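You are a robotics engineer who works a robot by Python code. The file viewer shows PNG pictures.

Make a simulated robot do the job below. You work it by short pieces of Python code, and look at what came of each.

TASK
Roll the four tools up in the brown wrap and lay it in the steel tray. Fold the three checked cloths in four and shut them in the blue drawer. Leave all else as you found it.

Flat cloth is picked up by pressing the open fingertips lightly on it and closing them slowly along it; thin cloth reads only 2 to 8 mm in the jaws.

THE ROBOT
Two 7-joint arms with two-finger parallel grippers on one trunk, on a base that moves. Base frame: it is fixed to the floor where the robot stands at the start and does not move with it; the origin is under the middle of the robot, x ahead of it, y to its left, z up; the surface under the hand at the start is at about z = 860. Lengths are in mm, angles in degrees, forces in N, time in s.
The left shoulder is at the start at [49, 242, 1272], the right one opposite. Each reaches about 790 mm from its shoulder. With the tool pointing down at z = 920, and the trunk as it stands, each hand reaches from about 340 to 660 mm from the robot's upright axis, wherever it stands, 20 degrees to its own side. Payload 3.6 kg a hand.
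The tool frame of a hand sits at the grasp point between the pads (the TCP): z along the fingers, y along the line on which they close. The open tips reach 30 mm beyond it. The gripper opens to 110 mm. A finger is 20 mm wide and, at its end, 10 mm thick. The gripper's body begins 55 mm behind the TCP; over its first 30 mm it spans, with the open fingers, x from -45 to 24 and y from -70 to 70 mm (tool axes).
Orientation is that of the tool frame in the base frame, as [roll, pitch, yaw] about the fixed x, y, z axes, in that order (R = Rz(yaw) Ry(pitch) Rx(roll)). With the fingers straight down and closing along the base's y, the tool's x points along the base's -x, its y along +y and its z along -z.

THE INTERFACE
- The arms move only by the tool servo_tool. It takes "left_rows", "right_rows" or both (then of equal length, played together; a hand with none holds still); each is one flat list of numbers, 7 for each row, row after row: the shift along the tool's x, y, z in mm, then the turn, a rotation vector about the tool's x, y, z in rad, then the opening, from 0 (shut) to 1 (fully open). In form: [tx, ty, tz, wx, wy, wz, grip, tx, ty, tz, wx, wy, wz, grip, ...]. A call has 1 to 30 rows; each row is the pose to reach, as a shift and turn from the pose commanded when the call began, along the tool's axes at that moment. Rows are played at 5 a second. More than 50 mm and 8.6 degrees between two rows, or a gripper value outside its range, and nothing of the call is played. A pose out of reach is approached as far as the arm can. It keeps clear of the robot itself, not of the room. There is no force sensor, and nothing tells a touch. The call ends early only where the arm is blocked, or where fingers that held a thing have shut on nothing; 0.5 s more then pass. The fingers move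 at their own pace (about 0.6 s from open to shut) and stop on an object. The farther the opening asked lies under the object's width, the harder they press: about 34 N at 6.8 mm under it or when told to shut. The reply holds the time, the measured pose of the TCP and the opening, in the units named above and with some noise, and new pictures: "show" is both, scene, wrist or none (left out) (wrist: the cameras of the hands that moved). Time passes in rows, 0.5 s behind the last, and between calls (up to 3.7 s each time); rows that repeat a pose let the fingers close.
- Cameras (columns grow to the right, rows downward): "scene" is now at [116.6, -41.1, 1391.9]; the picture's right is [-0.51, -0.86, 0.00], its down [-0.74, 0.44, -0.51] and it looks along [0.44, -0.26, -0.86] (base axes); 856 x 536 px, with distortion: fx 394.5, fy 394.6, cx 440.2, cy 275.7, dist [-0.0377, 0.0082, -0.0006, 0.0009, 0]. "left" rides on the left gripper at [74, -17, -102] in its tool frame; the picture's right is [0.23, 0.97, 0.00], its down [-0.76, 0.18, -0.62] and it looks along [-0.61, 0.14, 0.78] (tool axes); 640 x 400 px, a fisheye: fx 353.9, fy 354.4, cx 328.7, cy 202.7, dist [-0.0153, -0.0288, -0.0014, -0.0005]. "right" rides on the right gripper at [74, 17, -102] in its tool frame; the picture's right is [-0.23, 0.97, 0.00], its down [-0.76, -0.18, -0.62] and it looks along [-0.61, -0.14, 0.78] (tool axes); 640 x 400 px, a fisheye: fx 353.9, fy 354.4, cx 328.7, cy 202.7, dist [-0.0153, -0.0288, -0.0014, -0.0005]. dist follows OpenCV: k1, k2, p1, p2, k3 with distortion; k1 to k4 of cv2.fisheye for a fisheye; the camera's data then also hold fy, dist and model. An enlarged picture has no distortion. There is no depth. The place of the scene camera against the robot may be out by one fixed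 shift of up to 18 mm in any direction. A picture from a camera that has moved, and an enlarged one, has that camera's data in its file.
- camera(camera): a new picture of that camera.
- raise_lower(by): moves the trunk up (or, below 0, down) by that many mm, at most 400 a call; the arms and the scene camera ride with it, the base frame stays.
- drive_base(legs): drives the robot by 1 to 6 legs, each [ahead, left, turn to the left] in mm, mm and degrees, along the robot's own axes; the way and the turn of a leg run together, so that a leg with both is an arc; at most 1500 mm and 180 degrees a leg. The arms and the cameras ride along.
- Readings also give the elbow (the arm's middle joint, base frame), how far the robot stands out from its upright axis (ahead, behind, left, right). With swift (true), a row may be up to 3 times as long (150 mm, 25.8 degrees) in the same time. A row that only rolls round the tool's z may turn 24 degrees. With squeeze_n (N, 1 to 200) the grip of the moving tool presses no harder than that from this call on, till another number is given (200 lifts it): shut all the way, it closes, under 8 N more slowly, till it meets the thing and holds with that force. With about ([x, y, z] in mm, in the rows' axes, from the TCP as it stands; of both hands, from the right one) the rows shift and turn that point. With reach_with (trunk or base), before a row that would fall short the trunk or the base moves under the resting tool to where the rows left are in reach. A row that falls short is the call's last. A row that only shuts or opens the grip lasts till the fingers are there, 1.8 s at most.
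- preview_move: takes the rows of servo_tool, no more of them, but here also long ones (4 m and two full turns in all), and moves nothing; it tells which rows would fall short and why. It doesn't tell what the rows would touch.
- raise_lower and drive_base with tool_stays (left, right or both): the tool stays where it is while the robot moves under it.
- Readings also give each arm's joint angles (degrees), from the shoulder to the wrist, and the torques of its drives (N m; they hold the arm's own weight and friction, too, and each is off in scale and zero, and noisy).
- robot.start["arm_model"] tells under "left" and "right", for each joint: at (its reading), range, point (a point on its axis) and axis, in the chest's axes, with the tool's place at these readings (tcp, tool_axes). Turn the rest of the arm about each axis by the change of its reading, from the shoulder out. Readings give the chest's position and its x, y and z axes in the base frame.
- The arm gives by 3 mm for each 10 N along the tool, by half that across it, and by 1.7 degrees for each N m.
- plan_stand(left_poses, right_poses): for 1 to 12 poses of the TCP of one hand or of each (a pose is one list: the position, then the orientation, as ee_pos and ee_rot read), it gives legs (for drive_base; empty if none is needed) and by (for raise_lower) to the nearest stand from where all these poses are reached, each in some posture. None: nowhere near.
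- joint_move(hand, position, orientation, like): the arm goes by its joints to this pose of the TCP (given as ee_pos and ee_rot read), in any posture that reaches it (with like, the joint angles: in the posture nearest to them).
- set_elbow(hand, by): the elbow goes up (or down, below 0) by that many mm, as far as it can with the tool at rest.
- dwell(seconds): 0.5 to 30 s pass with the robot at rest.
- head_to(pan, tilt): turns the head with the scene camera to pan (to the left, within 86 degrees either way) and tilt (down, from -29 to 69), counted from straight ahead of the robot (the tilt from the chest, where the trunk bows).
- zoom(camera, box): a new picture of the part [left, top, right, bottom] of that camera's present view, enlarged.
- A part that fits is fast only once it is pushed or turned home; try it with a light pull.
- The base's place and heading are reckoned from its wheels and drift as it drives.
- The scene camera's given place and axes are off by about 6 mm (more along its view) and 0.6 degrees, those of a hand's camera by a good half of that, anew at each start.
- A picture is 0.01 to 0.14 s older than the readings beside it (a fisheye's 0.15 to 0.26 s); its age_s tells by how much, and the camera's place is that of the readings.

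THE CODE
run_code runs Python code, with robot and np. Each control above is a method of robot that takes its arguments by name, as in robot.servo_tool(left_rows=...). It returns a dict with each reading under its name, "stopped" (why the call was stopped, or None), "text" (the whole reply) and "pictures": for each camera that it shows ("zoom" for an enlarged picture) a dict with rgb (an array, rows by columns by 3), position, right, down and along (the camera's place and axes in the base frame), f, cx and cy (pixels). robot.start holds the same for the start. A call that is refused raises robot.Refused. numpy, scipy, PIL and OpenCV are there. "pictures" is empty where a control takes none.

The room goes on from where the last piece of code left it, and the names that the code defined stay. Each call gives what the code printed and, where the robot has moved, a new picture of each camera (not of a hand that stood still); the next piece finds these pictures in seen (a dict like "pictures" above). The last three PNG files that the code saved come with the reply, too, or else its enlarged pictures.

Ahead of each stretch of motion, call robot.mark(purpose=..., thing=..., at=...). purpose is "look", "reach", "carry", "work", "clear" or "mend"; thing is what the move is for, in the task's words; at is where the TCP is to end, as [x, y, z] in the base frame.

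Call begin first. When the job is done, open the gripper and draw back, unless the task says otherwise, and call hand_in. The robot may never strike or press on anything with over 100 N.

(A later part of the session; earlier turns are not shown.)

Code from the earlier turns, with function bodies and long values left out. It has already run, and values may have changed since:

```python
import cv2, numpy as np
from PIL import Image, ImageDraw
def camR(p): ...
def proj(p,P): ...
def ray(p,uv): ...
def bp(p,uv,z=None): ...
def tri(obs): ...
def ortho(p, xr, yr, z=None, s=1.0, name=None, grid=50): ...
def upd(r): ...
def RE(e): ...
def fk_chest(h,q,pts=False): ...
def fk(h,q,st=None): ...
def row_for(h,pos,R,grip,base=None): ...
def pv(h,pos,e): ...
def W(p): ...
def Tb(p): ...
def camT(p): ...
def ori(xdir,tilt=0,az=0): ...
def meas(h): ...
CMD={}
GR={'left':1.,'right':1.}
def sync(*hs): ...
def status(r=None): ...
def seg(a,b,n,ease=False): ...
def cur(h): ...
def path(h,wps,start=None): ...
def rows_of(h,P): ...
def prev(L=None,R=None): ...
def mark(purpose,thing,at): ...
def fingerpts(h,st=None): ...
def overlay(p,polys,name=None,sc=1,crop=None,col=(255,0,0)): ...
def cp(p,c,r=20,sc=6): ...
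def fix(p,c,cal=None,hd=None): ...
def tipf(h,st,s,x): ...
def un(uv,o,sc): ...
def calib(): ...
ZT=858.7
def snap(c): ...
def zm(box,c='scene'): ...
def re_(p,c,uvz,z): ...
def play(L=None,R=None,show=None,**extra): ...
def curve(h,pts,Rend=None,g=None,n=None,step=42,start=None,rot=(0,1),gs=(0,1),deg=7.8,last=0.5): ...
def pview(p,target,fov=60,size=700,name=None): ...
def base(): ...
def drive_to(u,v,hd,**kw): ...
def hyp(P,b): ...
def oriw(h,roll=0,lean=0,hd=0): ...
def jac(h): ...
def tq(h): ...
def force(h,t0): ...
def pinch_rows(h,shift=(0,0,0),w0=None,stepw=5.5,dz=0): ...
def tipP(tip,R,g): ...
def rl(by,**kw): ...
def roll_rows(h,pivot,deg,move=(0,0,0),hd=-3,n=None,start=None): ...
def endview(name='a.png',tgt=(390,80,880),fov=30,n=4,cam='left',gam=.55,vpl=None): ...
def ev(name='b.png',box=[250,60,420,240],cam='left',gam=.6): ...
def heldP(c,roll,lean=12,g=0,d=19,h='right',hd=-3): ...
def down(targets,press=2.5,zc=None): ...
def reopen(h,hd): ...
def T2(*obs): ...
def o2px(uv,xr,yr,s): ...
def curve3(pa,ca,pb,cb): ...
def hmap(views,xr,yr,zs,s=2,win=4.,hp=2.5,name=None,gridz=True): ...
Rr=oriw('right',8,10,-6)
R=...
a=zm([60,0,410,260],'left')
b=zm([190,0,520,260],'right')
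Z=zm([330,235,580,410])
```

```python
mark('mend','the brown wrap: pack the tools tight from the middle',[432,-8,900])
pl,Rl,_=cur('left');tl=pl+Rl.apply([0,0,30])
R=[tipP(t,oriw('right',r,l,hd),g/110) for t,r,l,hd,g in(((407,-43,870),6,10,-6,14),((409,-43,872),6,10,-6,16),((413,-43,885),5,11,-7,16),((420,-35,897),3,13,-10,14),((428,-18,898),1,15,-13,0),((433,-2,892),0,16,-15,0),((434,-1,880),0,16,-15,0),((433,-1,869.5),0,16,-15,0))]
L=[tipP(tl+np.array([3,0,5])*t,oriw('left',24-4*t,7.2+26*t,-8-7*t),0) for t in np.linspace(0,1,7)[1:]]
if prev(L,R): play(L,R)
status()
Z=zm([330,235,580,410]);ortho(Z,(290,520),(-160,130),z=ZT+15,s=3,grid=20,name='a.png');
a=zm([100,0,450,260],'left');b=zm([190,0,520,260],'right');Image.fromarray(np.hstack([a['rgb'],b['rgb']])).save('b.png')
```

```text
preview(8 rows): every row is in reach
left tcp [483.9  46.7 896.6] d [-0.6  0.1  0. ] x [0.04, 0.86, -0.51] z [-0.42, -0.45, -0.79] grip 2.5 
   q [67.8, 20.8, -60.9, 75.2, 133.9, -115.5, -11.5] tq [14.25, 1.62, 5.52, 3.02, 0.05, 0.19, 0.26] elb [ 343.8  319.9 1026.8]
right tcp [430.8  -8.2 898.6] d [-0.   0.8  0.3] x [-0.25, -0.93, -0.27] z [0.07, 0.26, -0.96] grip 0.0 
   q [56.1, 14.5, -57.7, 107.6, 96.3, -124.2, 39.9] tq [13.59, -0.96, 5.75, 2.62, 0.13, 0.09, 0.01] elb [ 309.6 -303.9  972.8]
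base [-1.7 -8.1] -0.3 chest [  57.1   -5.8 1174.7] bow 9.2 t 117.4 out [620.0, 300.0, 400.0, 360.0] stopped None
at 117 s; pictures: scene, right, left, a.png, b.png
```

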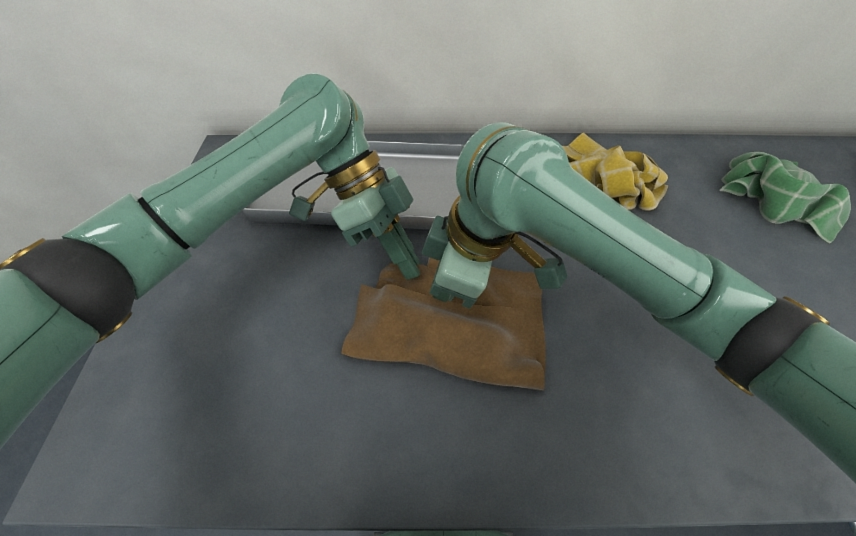

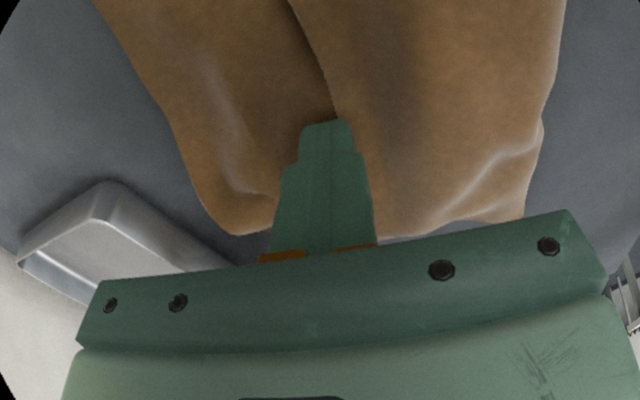

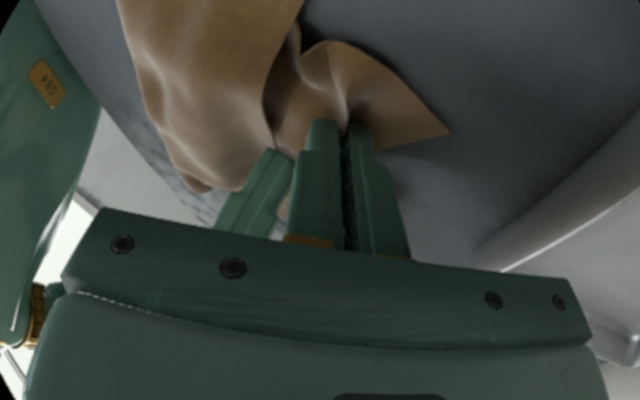

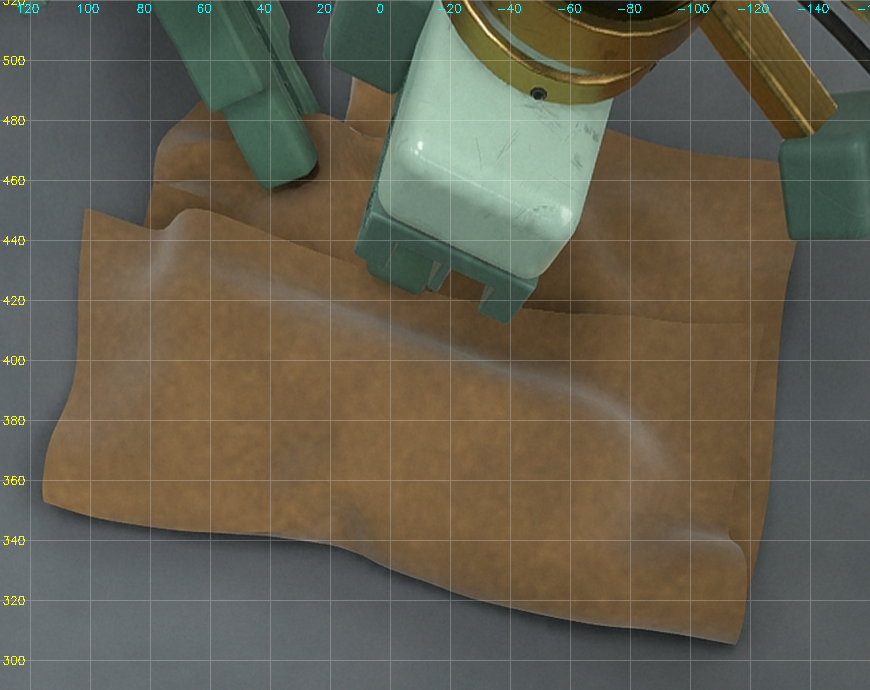

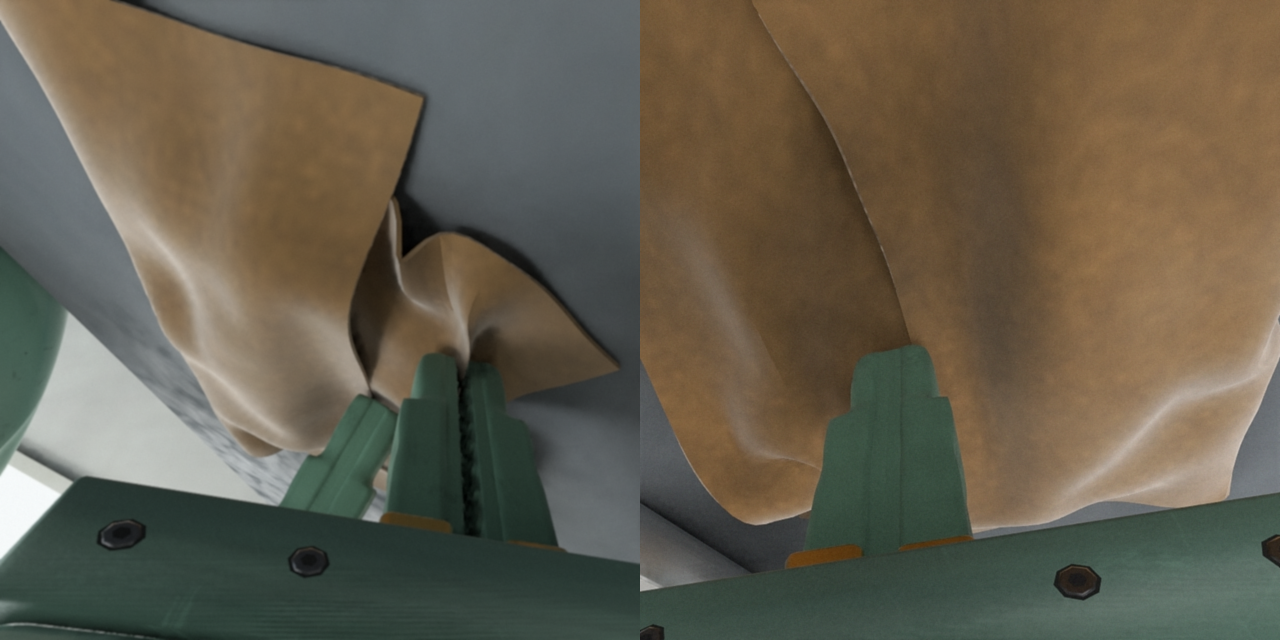

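```python
mark('work','the brown wrap: pack the tools tight',[390,0,898])
Rr=oriw('right',0,16,-15)
R=[tipP((433-0.97*d,-1+0.22*d,868.5),oriw('right',0,16,-15+d*.1),0) for d in(6,14,22,30,38,46)]
if prev(R=R): play(R=R)
status()
Z=zm([330,235,580,410]);ortho(Z,(280,520),(-160,130),z=ZT+15,s=3,grid=20,name='a.png');
a=zm([100,0,450,260],'left');b=zm([190,0,520,260],'right');Image.fromarray(np.hstack([a['rgb'],b['rgb']])).save('b.png')
```

```text
preview(6 rows): every row is in reach
left tcp [483.9  46.6 896.5] d [-0.6 -0.  -0.1] x [0.04, 0.86, -0.51] z [-0.42, -0.45, -0.79] grip 2.5 
   q [67.8, 20.8, -60.9, 75.2, 133.9, -115.5, -11.5] tq [14.41, 1.52, 5.35, 2.78, 0.05, 0.14, 0.27] elb [ 343.8  319.9 1026.8]
right tcp [387.7   1.3 898.2] d [0.8 0.3 0.9] x [-0.17, -0.95, -0.28] z [0.05, 0.27, -0.96] grip 0.0 
   q [55.5, 15.2, -62.0, 114.9, 97.3, -124.9, 43.7] tq [11.55, -1.06, 4.79, 3.08, 0.49, 0.25, 0.06] elb [ 305.6 -307.2  968.9]
base [-1.7 -8.1] -0.3 chest [  57.2   -5.8 1174.7] bow 9.2 t 119.0 out [620.0, 300.0, 400.0, 370.0] stopped None
at 121 s; pictures: scene, right, a.png, b.png
```

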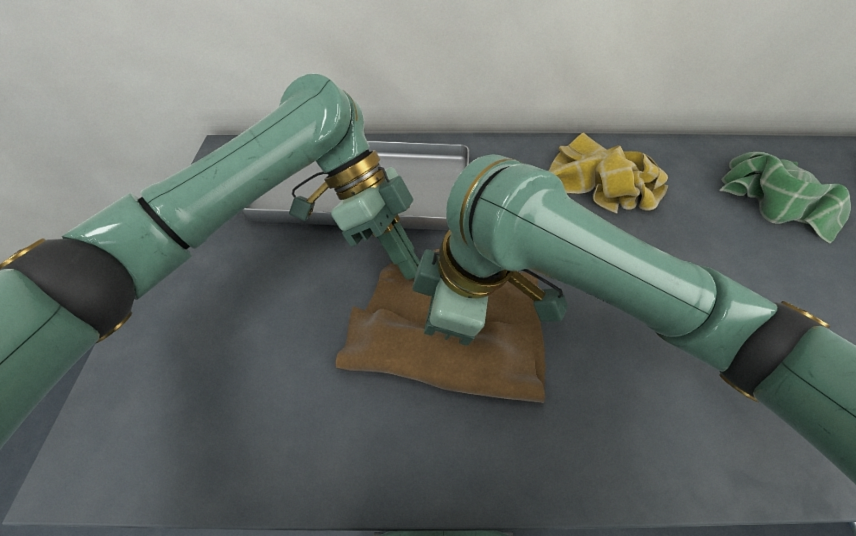

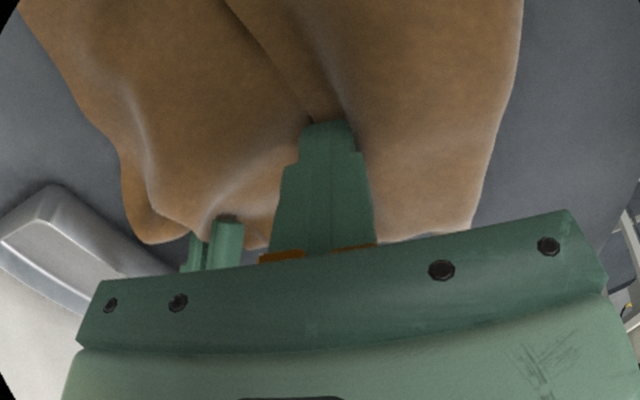

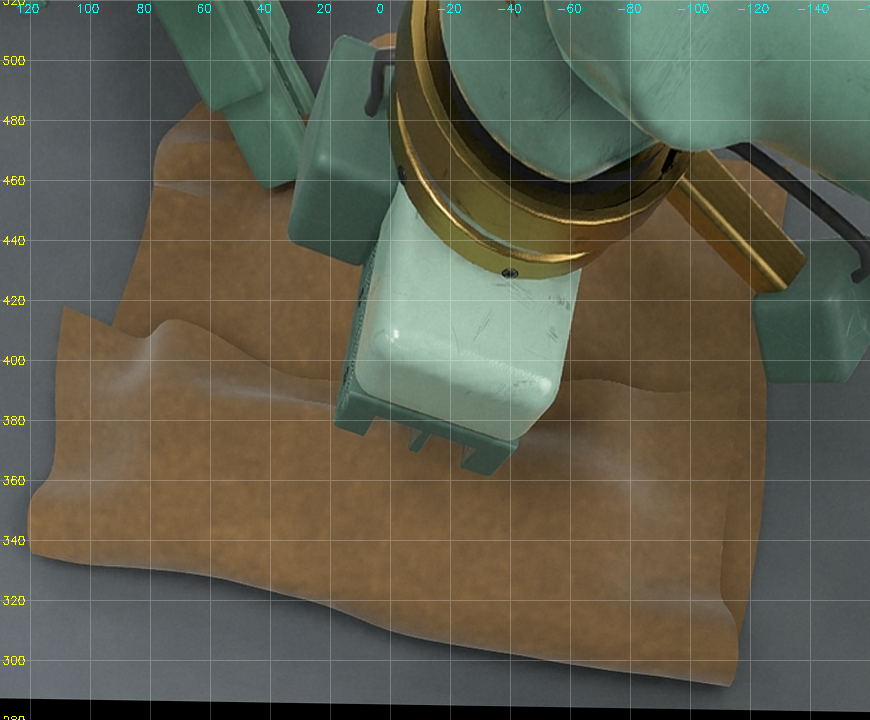

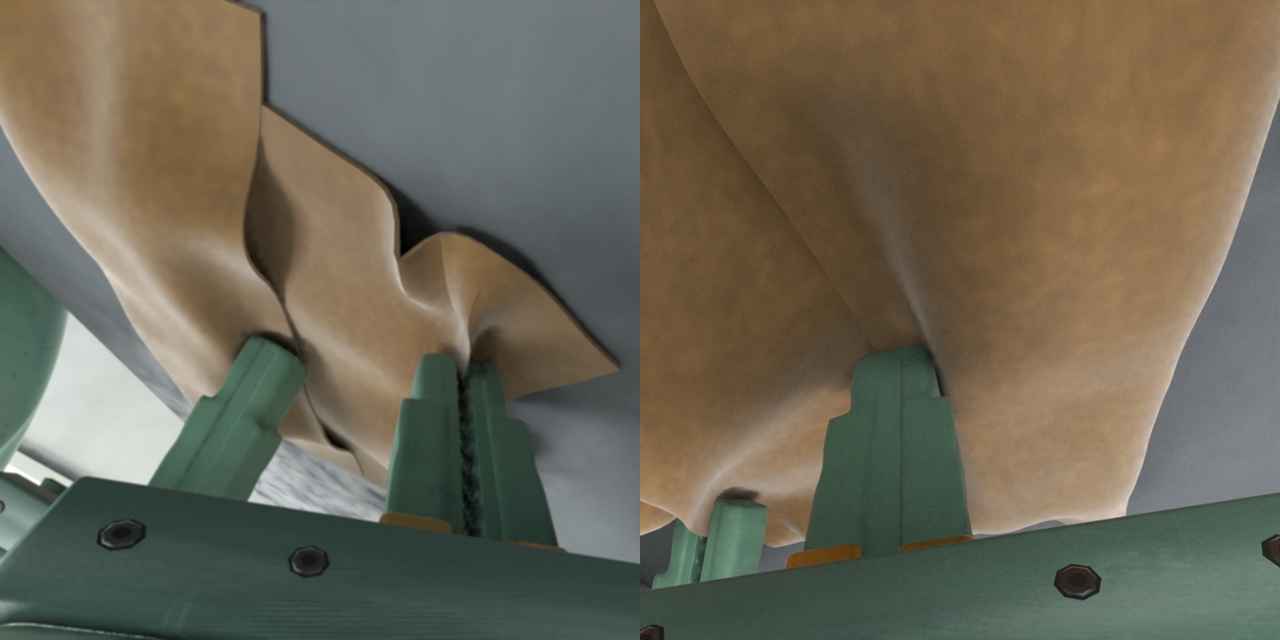

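```python
R=[tipP((433-0.97*d,-1+0.22*d,868),oriw('right',0,16,-10),0) for d in(53,60)]
play(R=R);print(meas('right')[0]-CMD['right'][0])
mark('reach','the far edge of the brown wrap',[440,-85,925])
t0=(433-0.97*60,-1+0.22*60)
R=[tipP((t0[0]+3,t0[1],875),oriw('right',0,16,-10),0),tipP((t0[0]+6,t0[1]-2,893),oriw('right',0,15,-10),0)]
e=tipP((441,-84,897),oriw('right',-.6,0,-10),46/110)
R+=curve('right',[R[-1][0]+[15,-20,22],e[0]+[-5,5,10],e[0]],e[1],g=46,start=R[-1])
pl,Rl,_=cur('left');tl=pl+Rl.apply([0,0,30])
L=[cur('left')]*3+[tipP(tl+np.array([-4,0,6])*t,oriw('left',20-14*t,33.2-28*t,-15+5*t),0) for t in np.linspace(0,1,6)[1:]]
if prev(L,R): play(L,R)
status()
Z=zm([330,235,580,410]);ortho(Z,(280,520),(-160,130),z=ZT+10,s=3,grid=20,name='a.png');
b=zm([160,0,520,260],'right');Image.fromarray(b['rgb']).save('b.png');ortho(b,(370,510),(-160,10),z=ZT+3,s=4,grid=20,name='c.png');
```

```text
[1.6 0.1 1.6]
preview(8 rows): every row is in reach
left tcp [471.2  35.2 908.3] d [-0.4  0.1 -0.4] x [0.17, 0.98, -0.09] z [-0.11, -0.07, -0.99] grip 2.5 
   q [77.3, 18.9, -74.4, 91.7, 117.6, -119.3, 10.7] tq [14.01, 0.8, 6.3, 1.71, -0.22, -0.08, 0.21] elb [ 365.1  307.3 1066.1]
right tcp [441.  -84.4 927.8] d [ 0.3 -0.5  0.8] x [-0.17, -0.98, 0.0] z [0.01, -0.0, -1.0] grip 45.5 
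   q [71.0, 22.6, -66.6, 107.3, 119.1, -137.6, 47.2] tq [14.01, -0.39, 6.55, 1.71, 0.06, -0.09, 0.11] elb [ 341.  -345.9 1040.9]
base [-1.7 -8.1] -0.3 chest [  57.1   -6.  1174.5] bow 9.2 t 124.5 out [550.0, 300.0, 380.0, 410.0] stopped None
at 125 s; pictures: scene, right, left, a.png, b.png, c.png
```

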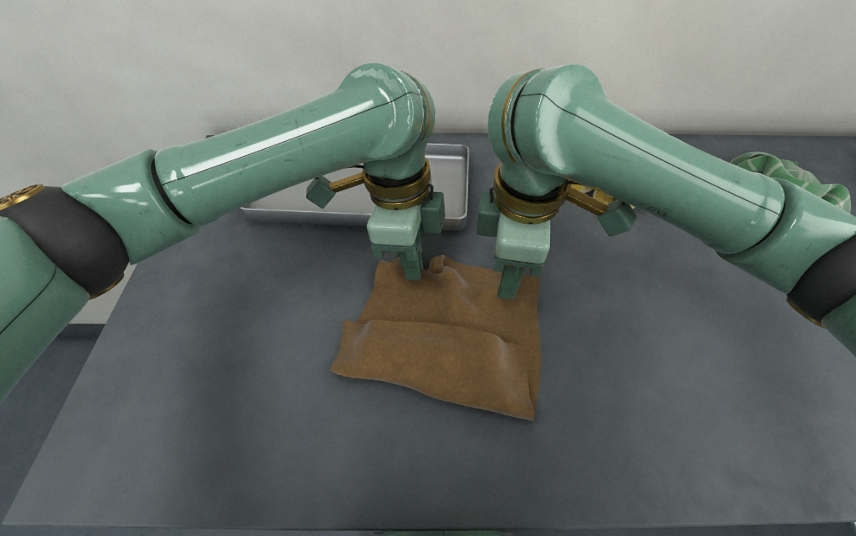

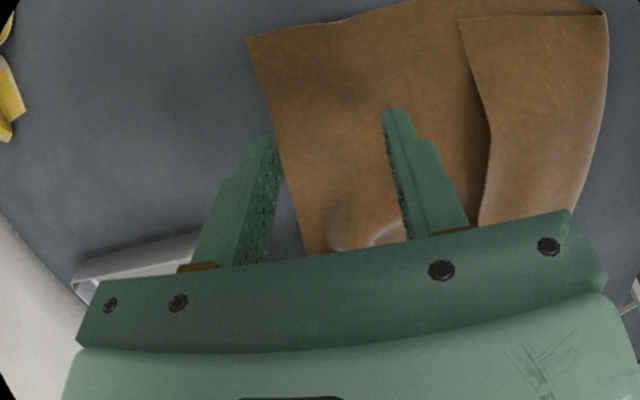

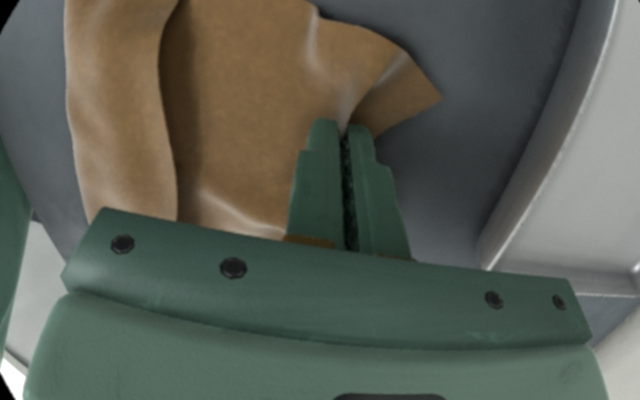

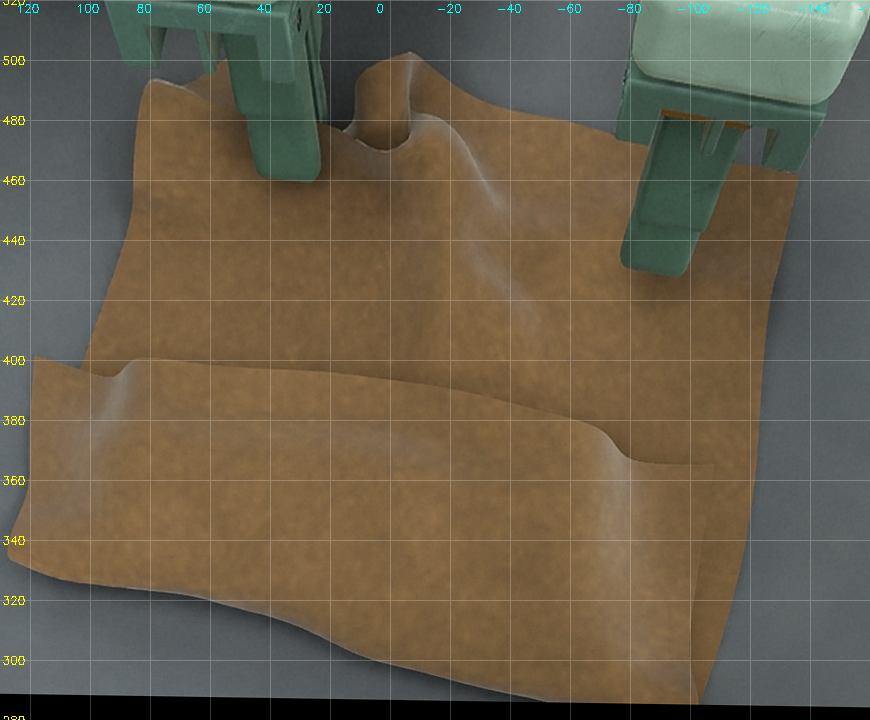

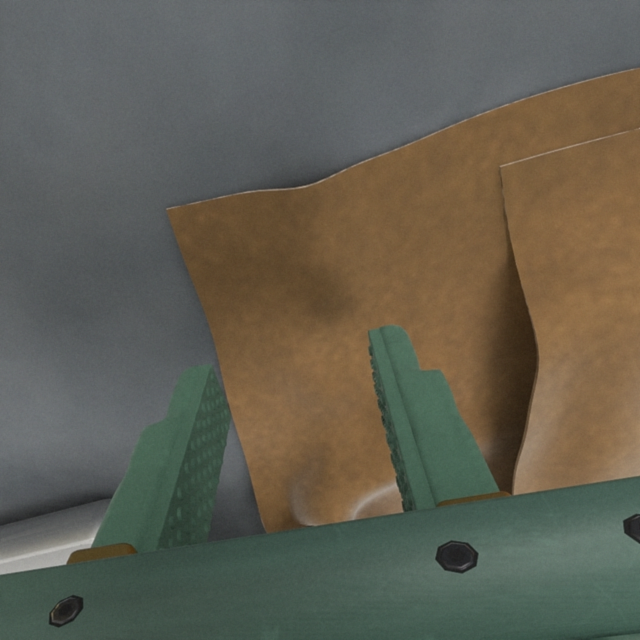

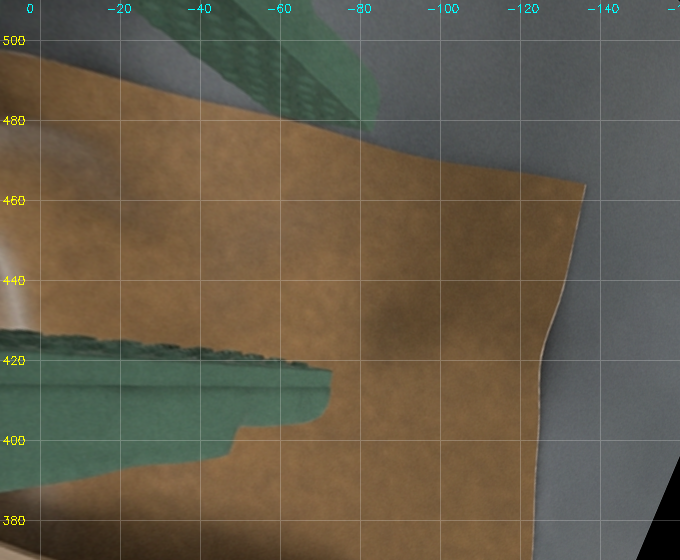

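```python
a=zm([40,0,330,250],'left');im=(255*(a['rgb']/255)**.6).astype(np.uint8);Image.fromarray(im).save('a.png')
b=zm([420,0,630,240],'right');im=(255*(b['rgb']/255)**.6).astype(np.uint8);Image.fromarray(im).save('b.png')
Z=zm([320,300,560,430]);Image.fromarray(Z['rgb']).save('c.png')
```

```text
at 125 s; pictures: a.png, b.png, c.png
```

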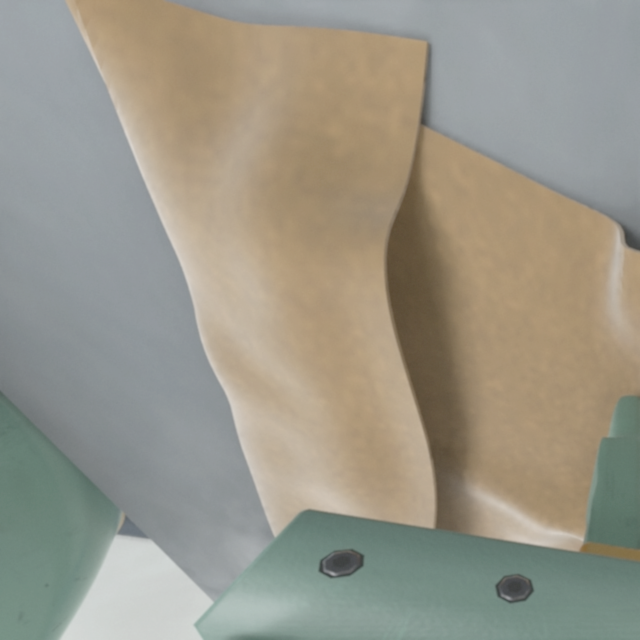

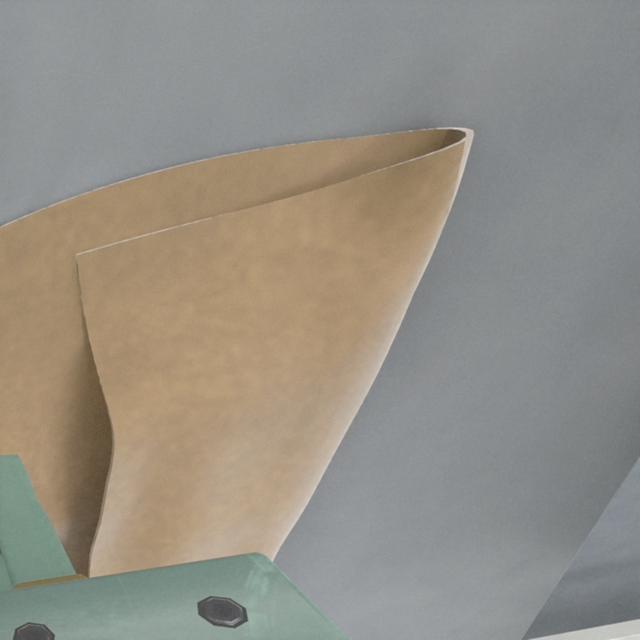

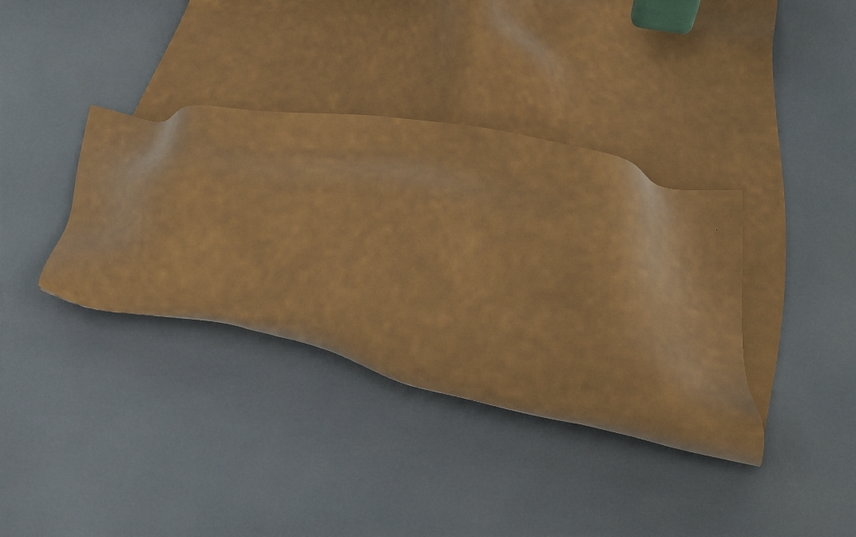

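```python
se=[(91,106),(130,115),(165,121),(185,106),(260,110),(340,113),(420,119),(500,131),(570,145),(625,158),(645,177),(665,188),(743,190)]
print(curve3(a,[(428,41),(415,150),(386,260),(398,345),(420,420),(433,470),(435,520)],Z,se))
print(curve3(b,[(77,255),(90,345),(112,430),(103,500),(90,560)],Z,se))
print(bp(Z,[(40,286),(220,322),(400,382),(600,428),(760,465)],ZT+11))
print(bp(Z,[(250,158),(380,168),(470,180),(640,200),(690,380),(150,160),(125,200)],ZT+23))
```

```text
[[406.9 124.3 860.   10.4]
 [399.4 103.8 864.    0.2]
 [393.4  81.3 881.8   0. ]
 [390.4  58.4 884.    0.4]
 [389.2  31.7 883.8   0.3]
 [387.3   9.1 883.2   0.3]
 [382.  -16.7 885.2   0. ]]
[[ 366.4 -108.5  866.2    0.1]
 [ 366.7  -81.5  868.5    0.3]
 [ 369.2  -60.9  889.     0.2]
 [ 375.2  -35.6  890.5    0. ]
 [ 382.4   -6.3  888.2    0.1]]
[[334.3 126.6 869.7]
 [321.4  67.1 869.7]
 [301.1   9.3 869.7]
 [286.  -52.2 869.7]
 [274.2 -99.9 869.7]]
[[373.5  59.2 881.7]
 [369.1  15.5 881.7]
 [364.3 -14.4 881.7]
 [356.3 -70.3 881.7]
 [296.6 -79.4 881.7]
 [373.2  92.7 881.7]
 [358.8  99.5 881.7]]
at 125 s; pictures: none, as the robot has not moved
```

```python
ZC={'left':893.7,'right':890.6}
mark('reach','the far edge of the brown wrap',[442,-78,888])
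down({'right':(442,-78,50)},press=4.2)
PR=pinch_rows('right',(-10,1.7,0))
play(R=PR);status()
b=zm([160,0,520,260],'right');Image.fromarray(b['rgb']).save('b.png')
```

```text
right at [443.  -77.8 890.6] give [1.  0.2 4.2] w 50.5
left tcp [470.9  35.4 909. ] d [-0.6  0.2  0.3] x [0.17, 0.98, -0.09] z [-0.12, -0.07, -0.99] grip 2.5 
   q [77.3, 18.8, -74.4, 91.6, 117.7, -119.2, 10.6] tq [13.72, 0.2, 6.48, 1.46, -0.22, -0.08, 0.21] elb [ 365.1  307.3 1066.1]
right tcp [433.1 -75.4 890.5] d [1.1 0.9 4.1] x [-0.17, -0.98, 0.0] z [0.01, -0.0, -1.0] grip 2.5 
   q [64.6, 20.7, -66.2, 106.3, 111.3, -136.3, 44.7] tq [10.78, -0.11, 3.83, 0.51, 0.03, 0.02, 0.1] elb [ 328.  -336.6 1011.1]
base [-1.7 -8.1] -0.3 chest [  56.7   -5.9 1174.7] bow 9.1 t 128.6 out [550.0, 300.0, 380.0, 400.0] stopped None
at 129 s; pictures: scene, right, b.png
```

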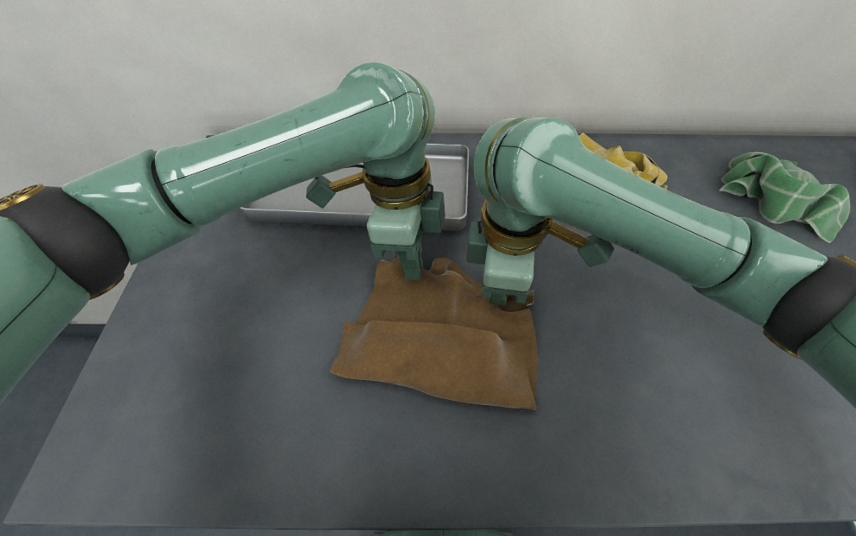

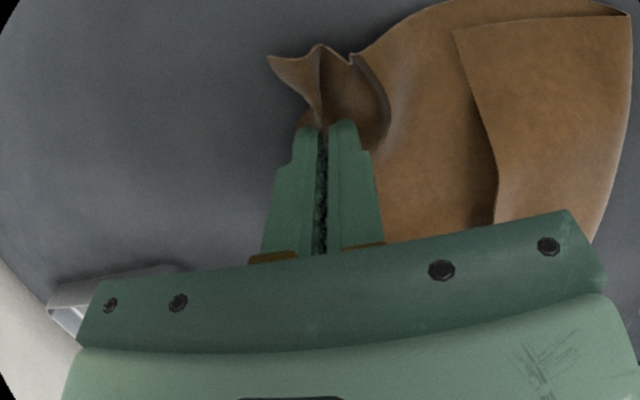

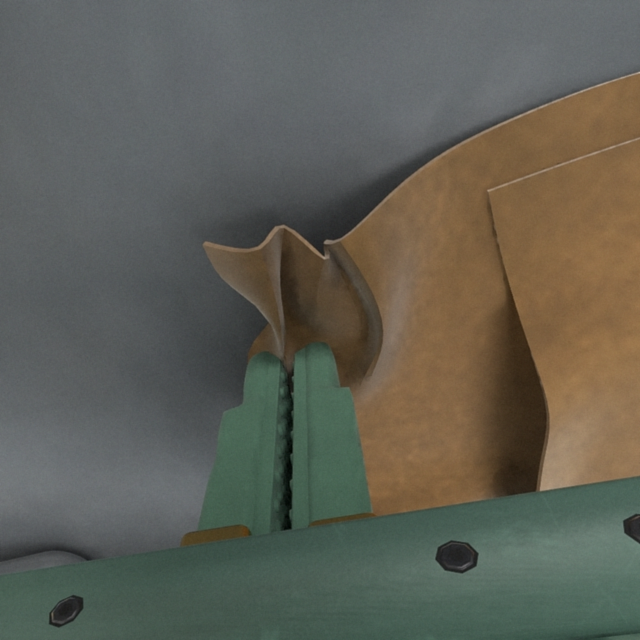

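```python
aL=[(464,34,888),(455,37,903),(440,41,919),(420,46,932),(396,52,940),(372,58,940),(350,63,932),(333,67,920),(321,70,907),(314,71,897)]
aR=[(432,-75,872),(427,-74,886),(417,-72,899),(404,-69,909),(388,-66,915),(372,-63,916),(356,-60,913),(344,-57,907),(334,-55,901),(328,-54,896)]
rs=np.linspace(0,1,11)[1:]
L=[tipP(t,oriw('left',6-22*s,5*(1-s),-10),0) for t,s in zip(aL,rs)];R=[tipP(t,oriw('right',-16*s,0,-10),0) for t,s in zip(aR,rs)]
mark('work','the brown wrap: roll the rest of it round the tools',R[-1][0])
if prev(L,R): play(L,R)
status()
Z=zm([320,270,570,440]);Image.fromarray(Z['rgb']).save('a.png')
a=zm([170,0,500,260],'left');b=zm([160,0,490,260],'right');Image.fromarray(np.hstack([a['rgb'],b['rgb']])).save('b.png')
```

```text
preview(10 rows): every row is in reach
left tcp [306.7  71.2 925.5] d [ 0.8 -1.3 -0.3] x [0.17, 0.98, 0.0] z [0.27, -0.04, -0.96] grip 2.5 
   q [82.4, 27.1, -92.2, 143.6, 101.9, -125.1, 58.1] tq [9.57, 1.96, 5.2, 1.25, -0.31, -0.21, 0.09] elb [ 358.4  349.4 1087.1]
right tcp [320.5 -52.4 925.2] d [0.6 0.2 0.4] x [-0.18, -0.98, -0.0] z [0.27, -0.05, -0.96] grip 2.5 
   q [79.6, 17.1, -88.9, 133.9, 112.3, -138.5, 84.5] tq [11.05, 0.53, 6.45, 0.87, -0.18, -0.33, 0.02] elb [ 362.5 -314.2 1069.1]
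base [-1.7 -8.1] -0.3 chest [  57.4   -6.  1174.1] bow 9.2 t 131.3 out [440.0, 300.0, 420.0, 370.0] stopped None
at 131 s; pictures: scene, right, left, a.png, b.png
```

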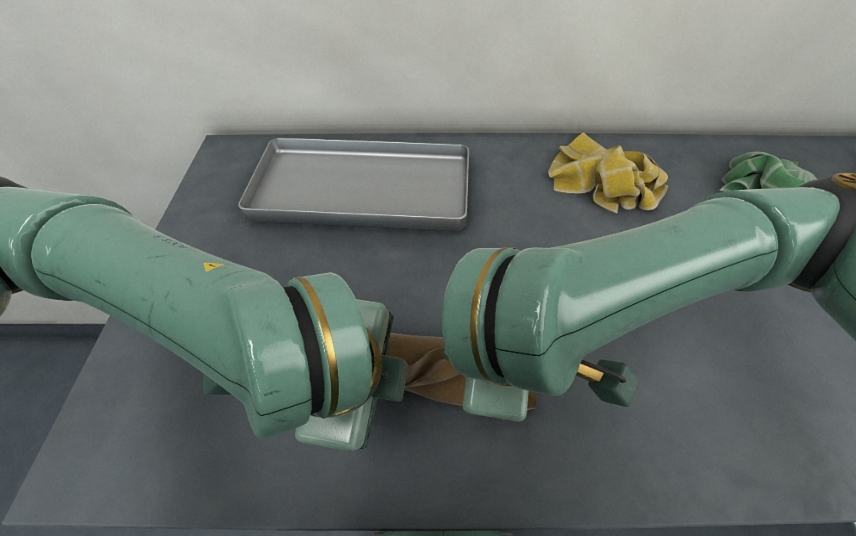

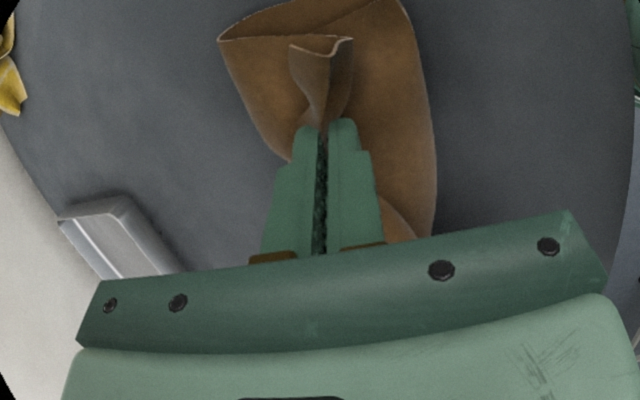

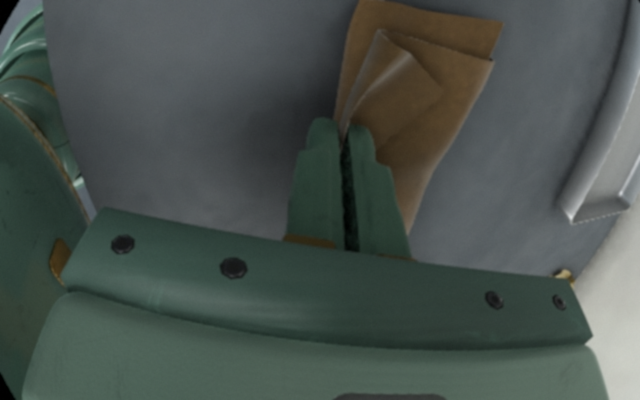

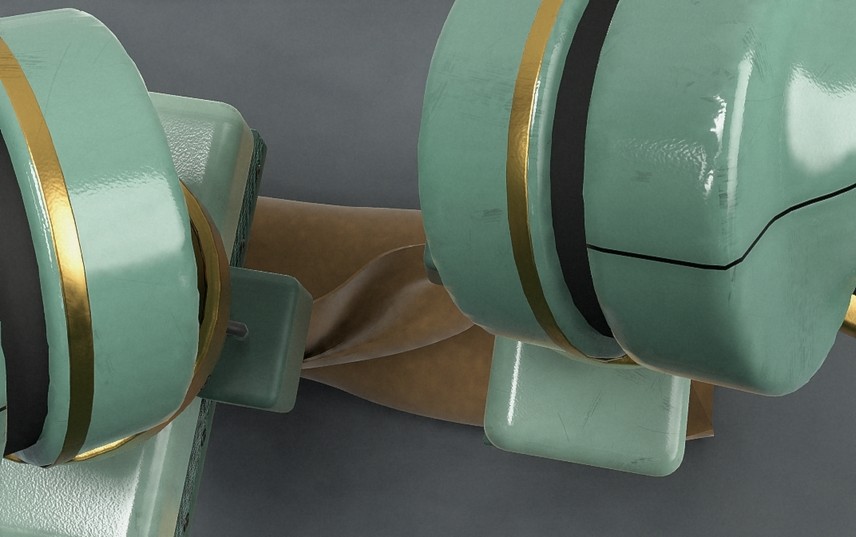

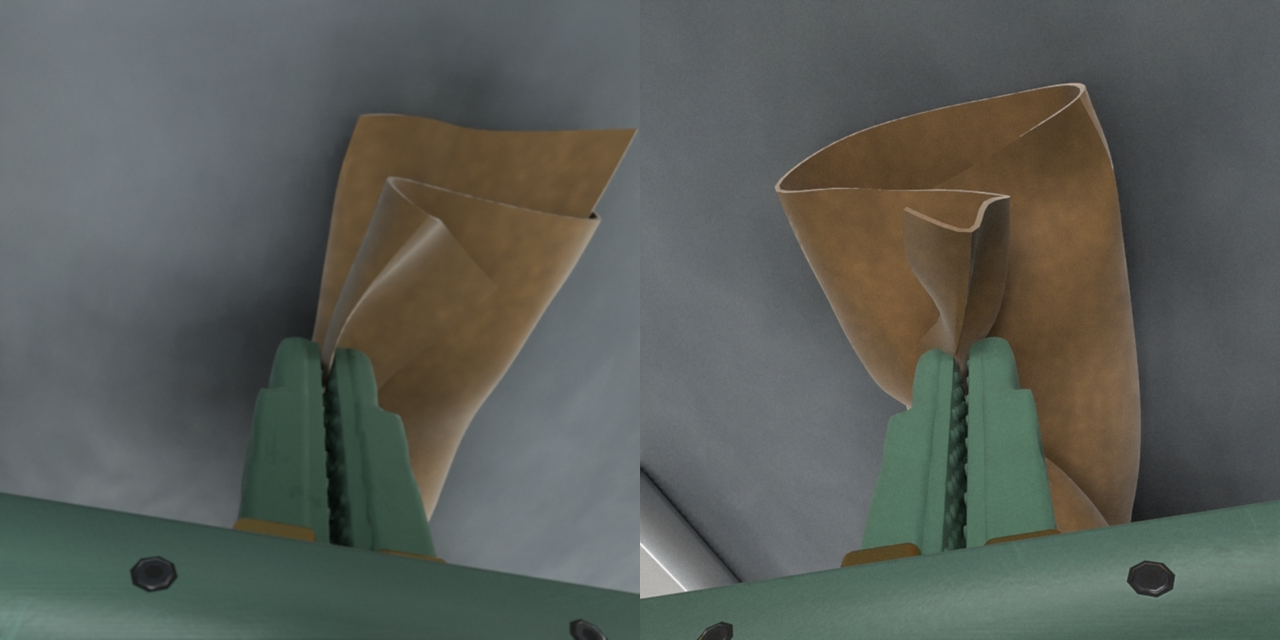

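```python
L=[tipP(t,oriw('left',r,0,-10),0) for t,r in(((310,73,893),-14),((306,75,888),-12),((304,76,884),-11))]
R=[tipP(t,oriw('right',r,0,-10),0) for t,r in(((322,-52,895),-17),((316,-50,894),-18),((311,-48,893),-19))]
if prev(L,R): play(L,R)
for h in GR: print(h,meas(h)[0]-CMD[h][0])
mark('clear','the brown wrap',[330,-130,960])
def rel(h,end,Rend,g):
    p,R0,_=cur(h)
    P=[(p+[-5,1,2],R0,14/110),(p+[-10,2,5],R0,24/110),(p+[-16,3,12],R0,28/110),(p+[-20,3,28],R0,30/110)]
    return P+curve(h,[p+[-10,0,55],end],Rend,g=g,start=P[-1])
L=rel('left',[345,190,935],oriw('left',0,35,-10),90);R=rel('right',[330,-150,965],oriw('right',0,10,-10),90)
if prev(L,R): play(L,R)
status()
Z=zm([310,280,570,450]);ortho(Z,(240,420),(-140,150),z=ZT+15,s=3,grid=20,name='a.png')
ev('b.png',[220,30,440,250],'left',.7);ev('c.png',[200,30,460,260],'right',.8);
```

```text
preview(3 rows): every row is in reach
left [-0.2  0.9 -0.3]
right [0.6 0.5 0.5]
preview(9 rows): left hand would fall short: row 2, 3, 4, 5, 6, 7, 8, 9 (row 2: joint 4 at its end (1 is at the shoulder); short by 4.0 mm and 0.0 degrees; another posture of the arm reaches the last pose)
right hand would fall short: row 1, 2, 3, 4 (row 1: the arm would meet the robot's body; short by 5.0 mm and 0.0 degrees; another posture of the arm reaches the last pose)
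left tcp [298.2  77.9 913.1] d [-0.2  0.9 -0.3] x [0.17, 0.98, 0.0] z [0.19, -0.03, -0.98] grip 2.5 
   q [80.1, 29.0, -91.8, 142.6, 102.8, -122.7, 54.5] tq [8.92, 1.36, 4.79, 2.08, -0.39, -0.31, 0.24] elb [ 351.5  358.2 1077. ]
right tcp [301.9 -45.8 921.9] d [0.6 0.5 0.5] x [-0.18, -0.98, 0.0] z [0.32, -0.06, -0.95] grip 2.5 
   q [82.6, 13.0, -94.6, 136.1, 111.4, -139.0, 92.6] tq [10.63, 0.01, 6.37, 0.77, -0.12, -0.26, 0.0] elb [ 370.3 -292.3 1081. ]
base [-1.7 -8.1] -0.3 chest [  57.3   -5.7 1174.1] bow 9.2 t 132.4 out [450.0, 300.0, 430.0, 350.0] stopped None
at 133 s; pictures: scene, right, left, a.png, b.png, c.png
```

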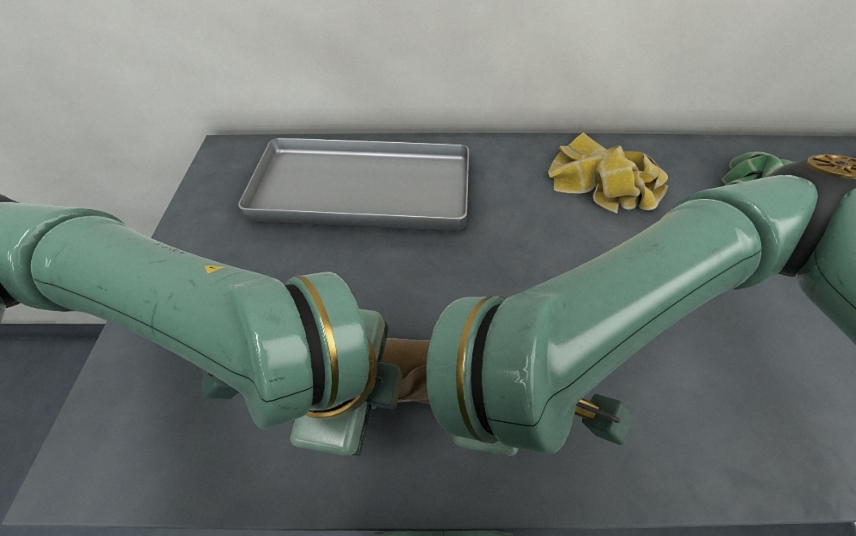

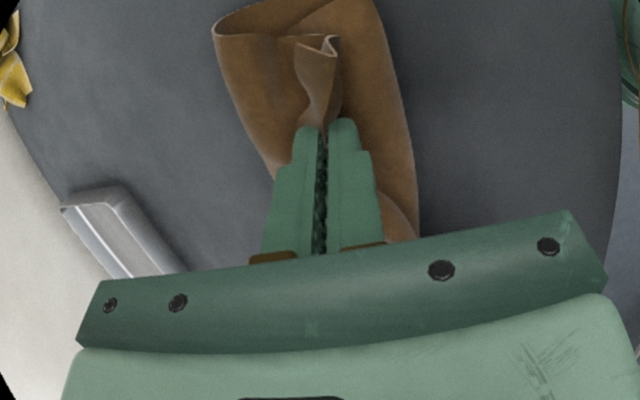

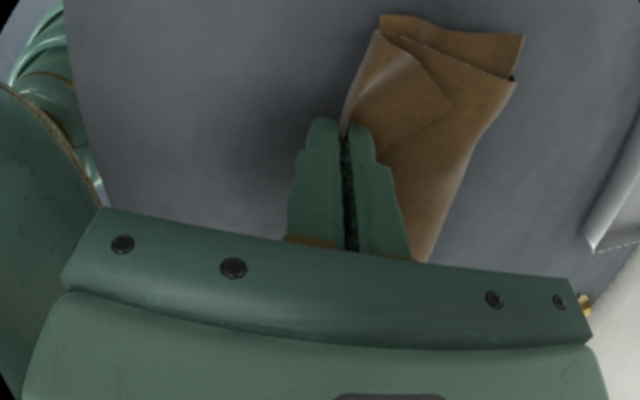

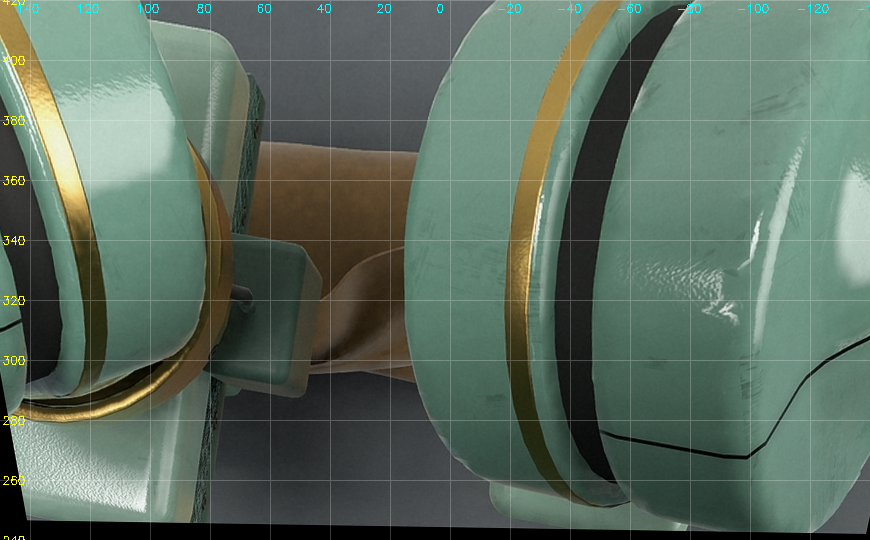

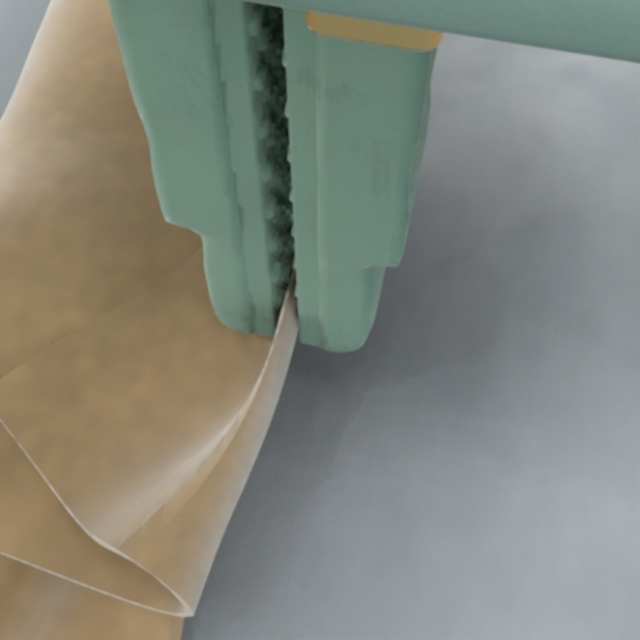

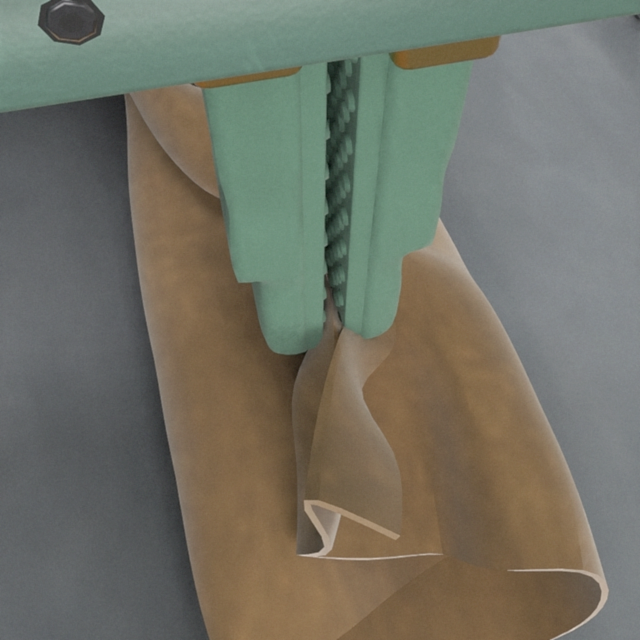

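```python
def rel(h,r0,end,Rend,g):
    p,R0,_=cur(h);t=p+R0.apply([0,0,30])
    P=[tipP(t+d,oriw(h,r0+dr,0,-10),w/110) for d,dr,w in(([-5,1,1],3,14),([-10,2,2],6,24),([-18,3,5],11,28),([-28,4,10],17,28),([-33,4,26],22,30))]
    return P+curve(h,[P[-1][0]+[10,0,28],end],Rend,g=g,start=P[-1])
L=rel('left',-11,[350,195,935],oriw('left',0,35,-10),90);R=rel('right',-19,[335,-150,965],oriw('right',0,10,-10),90)
if prev(L,R): play(L,R)
status()
Z=zm([310,280,570,450]);ortho(Z,(240,420),(-140,150),z=ZT+15,s=3,grid=20,name='a.png')
ev('b.png',[220,30,440,250],'left',.7);ev('c.png',[200,30,460,260],'right',.8);
```

```text
preview(10 rows): every row is in reach
left tcp [349.4 194.8 935.1] d [-0.6 -0.2  0.1] x [0.14, 0.81, -0.57] z [-0.1, -0.56, -0.82] grip 90.5 
   q [46.7, 69.2, -48.1, 129.9, 121.9, -83.1, -25.7] tq [6.13, 7.11, 5.54, 1.9, -0.01, 0.31, 0.2] elb [ 176.3  518.5 1079.9]
right tcp [ 335.  -149.8  965.3] d [-0.   0.2  0.3] x [-0.17, -0.97, -0.17] z [0.03, 0.17, -0.98] grip 90.5 
   q [63.8, 43.3, -56.7, 139.4, 124.3, -129.9, 52.2] tq [10.75, 2.02, 5.61, 0.58, 0.01, 0.08, 0.01] elb [ 279.6 -446.  1044.1]
base [-1.7 -8.1] -0.3 chest [  56.9   -5.7 1175.1] bow 9.1 t 135.7 out [420.0, 300.0, 600.0, 510.0] stopped None
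at 136 s; pictures: scene, right, left, a.png, b.png, c.png
```

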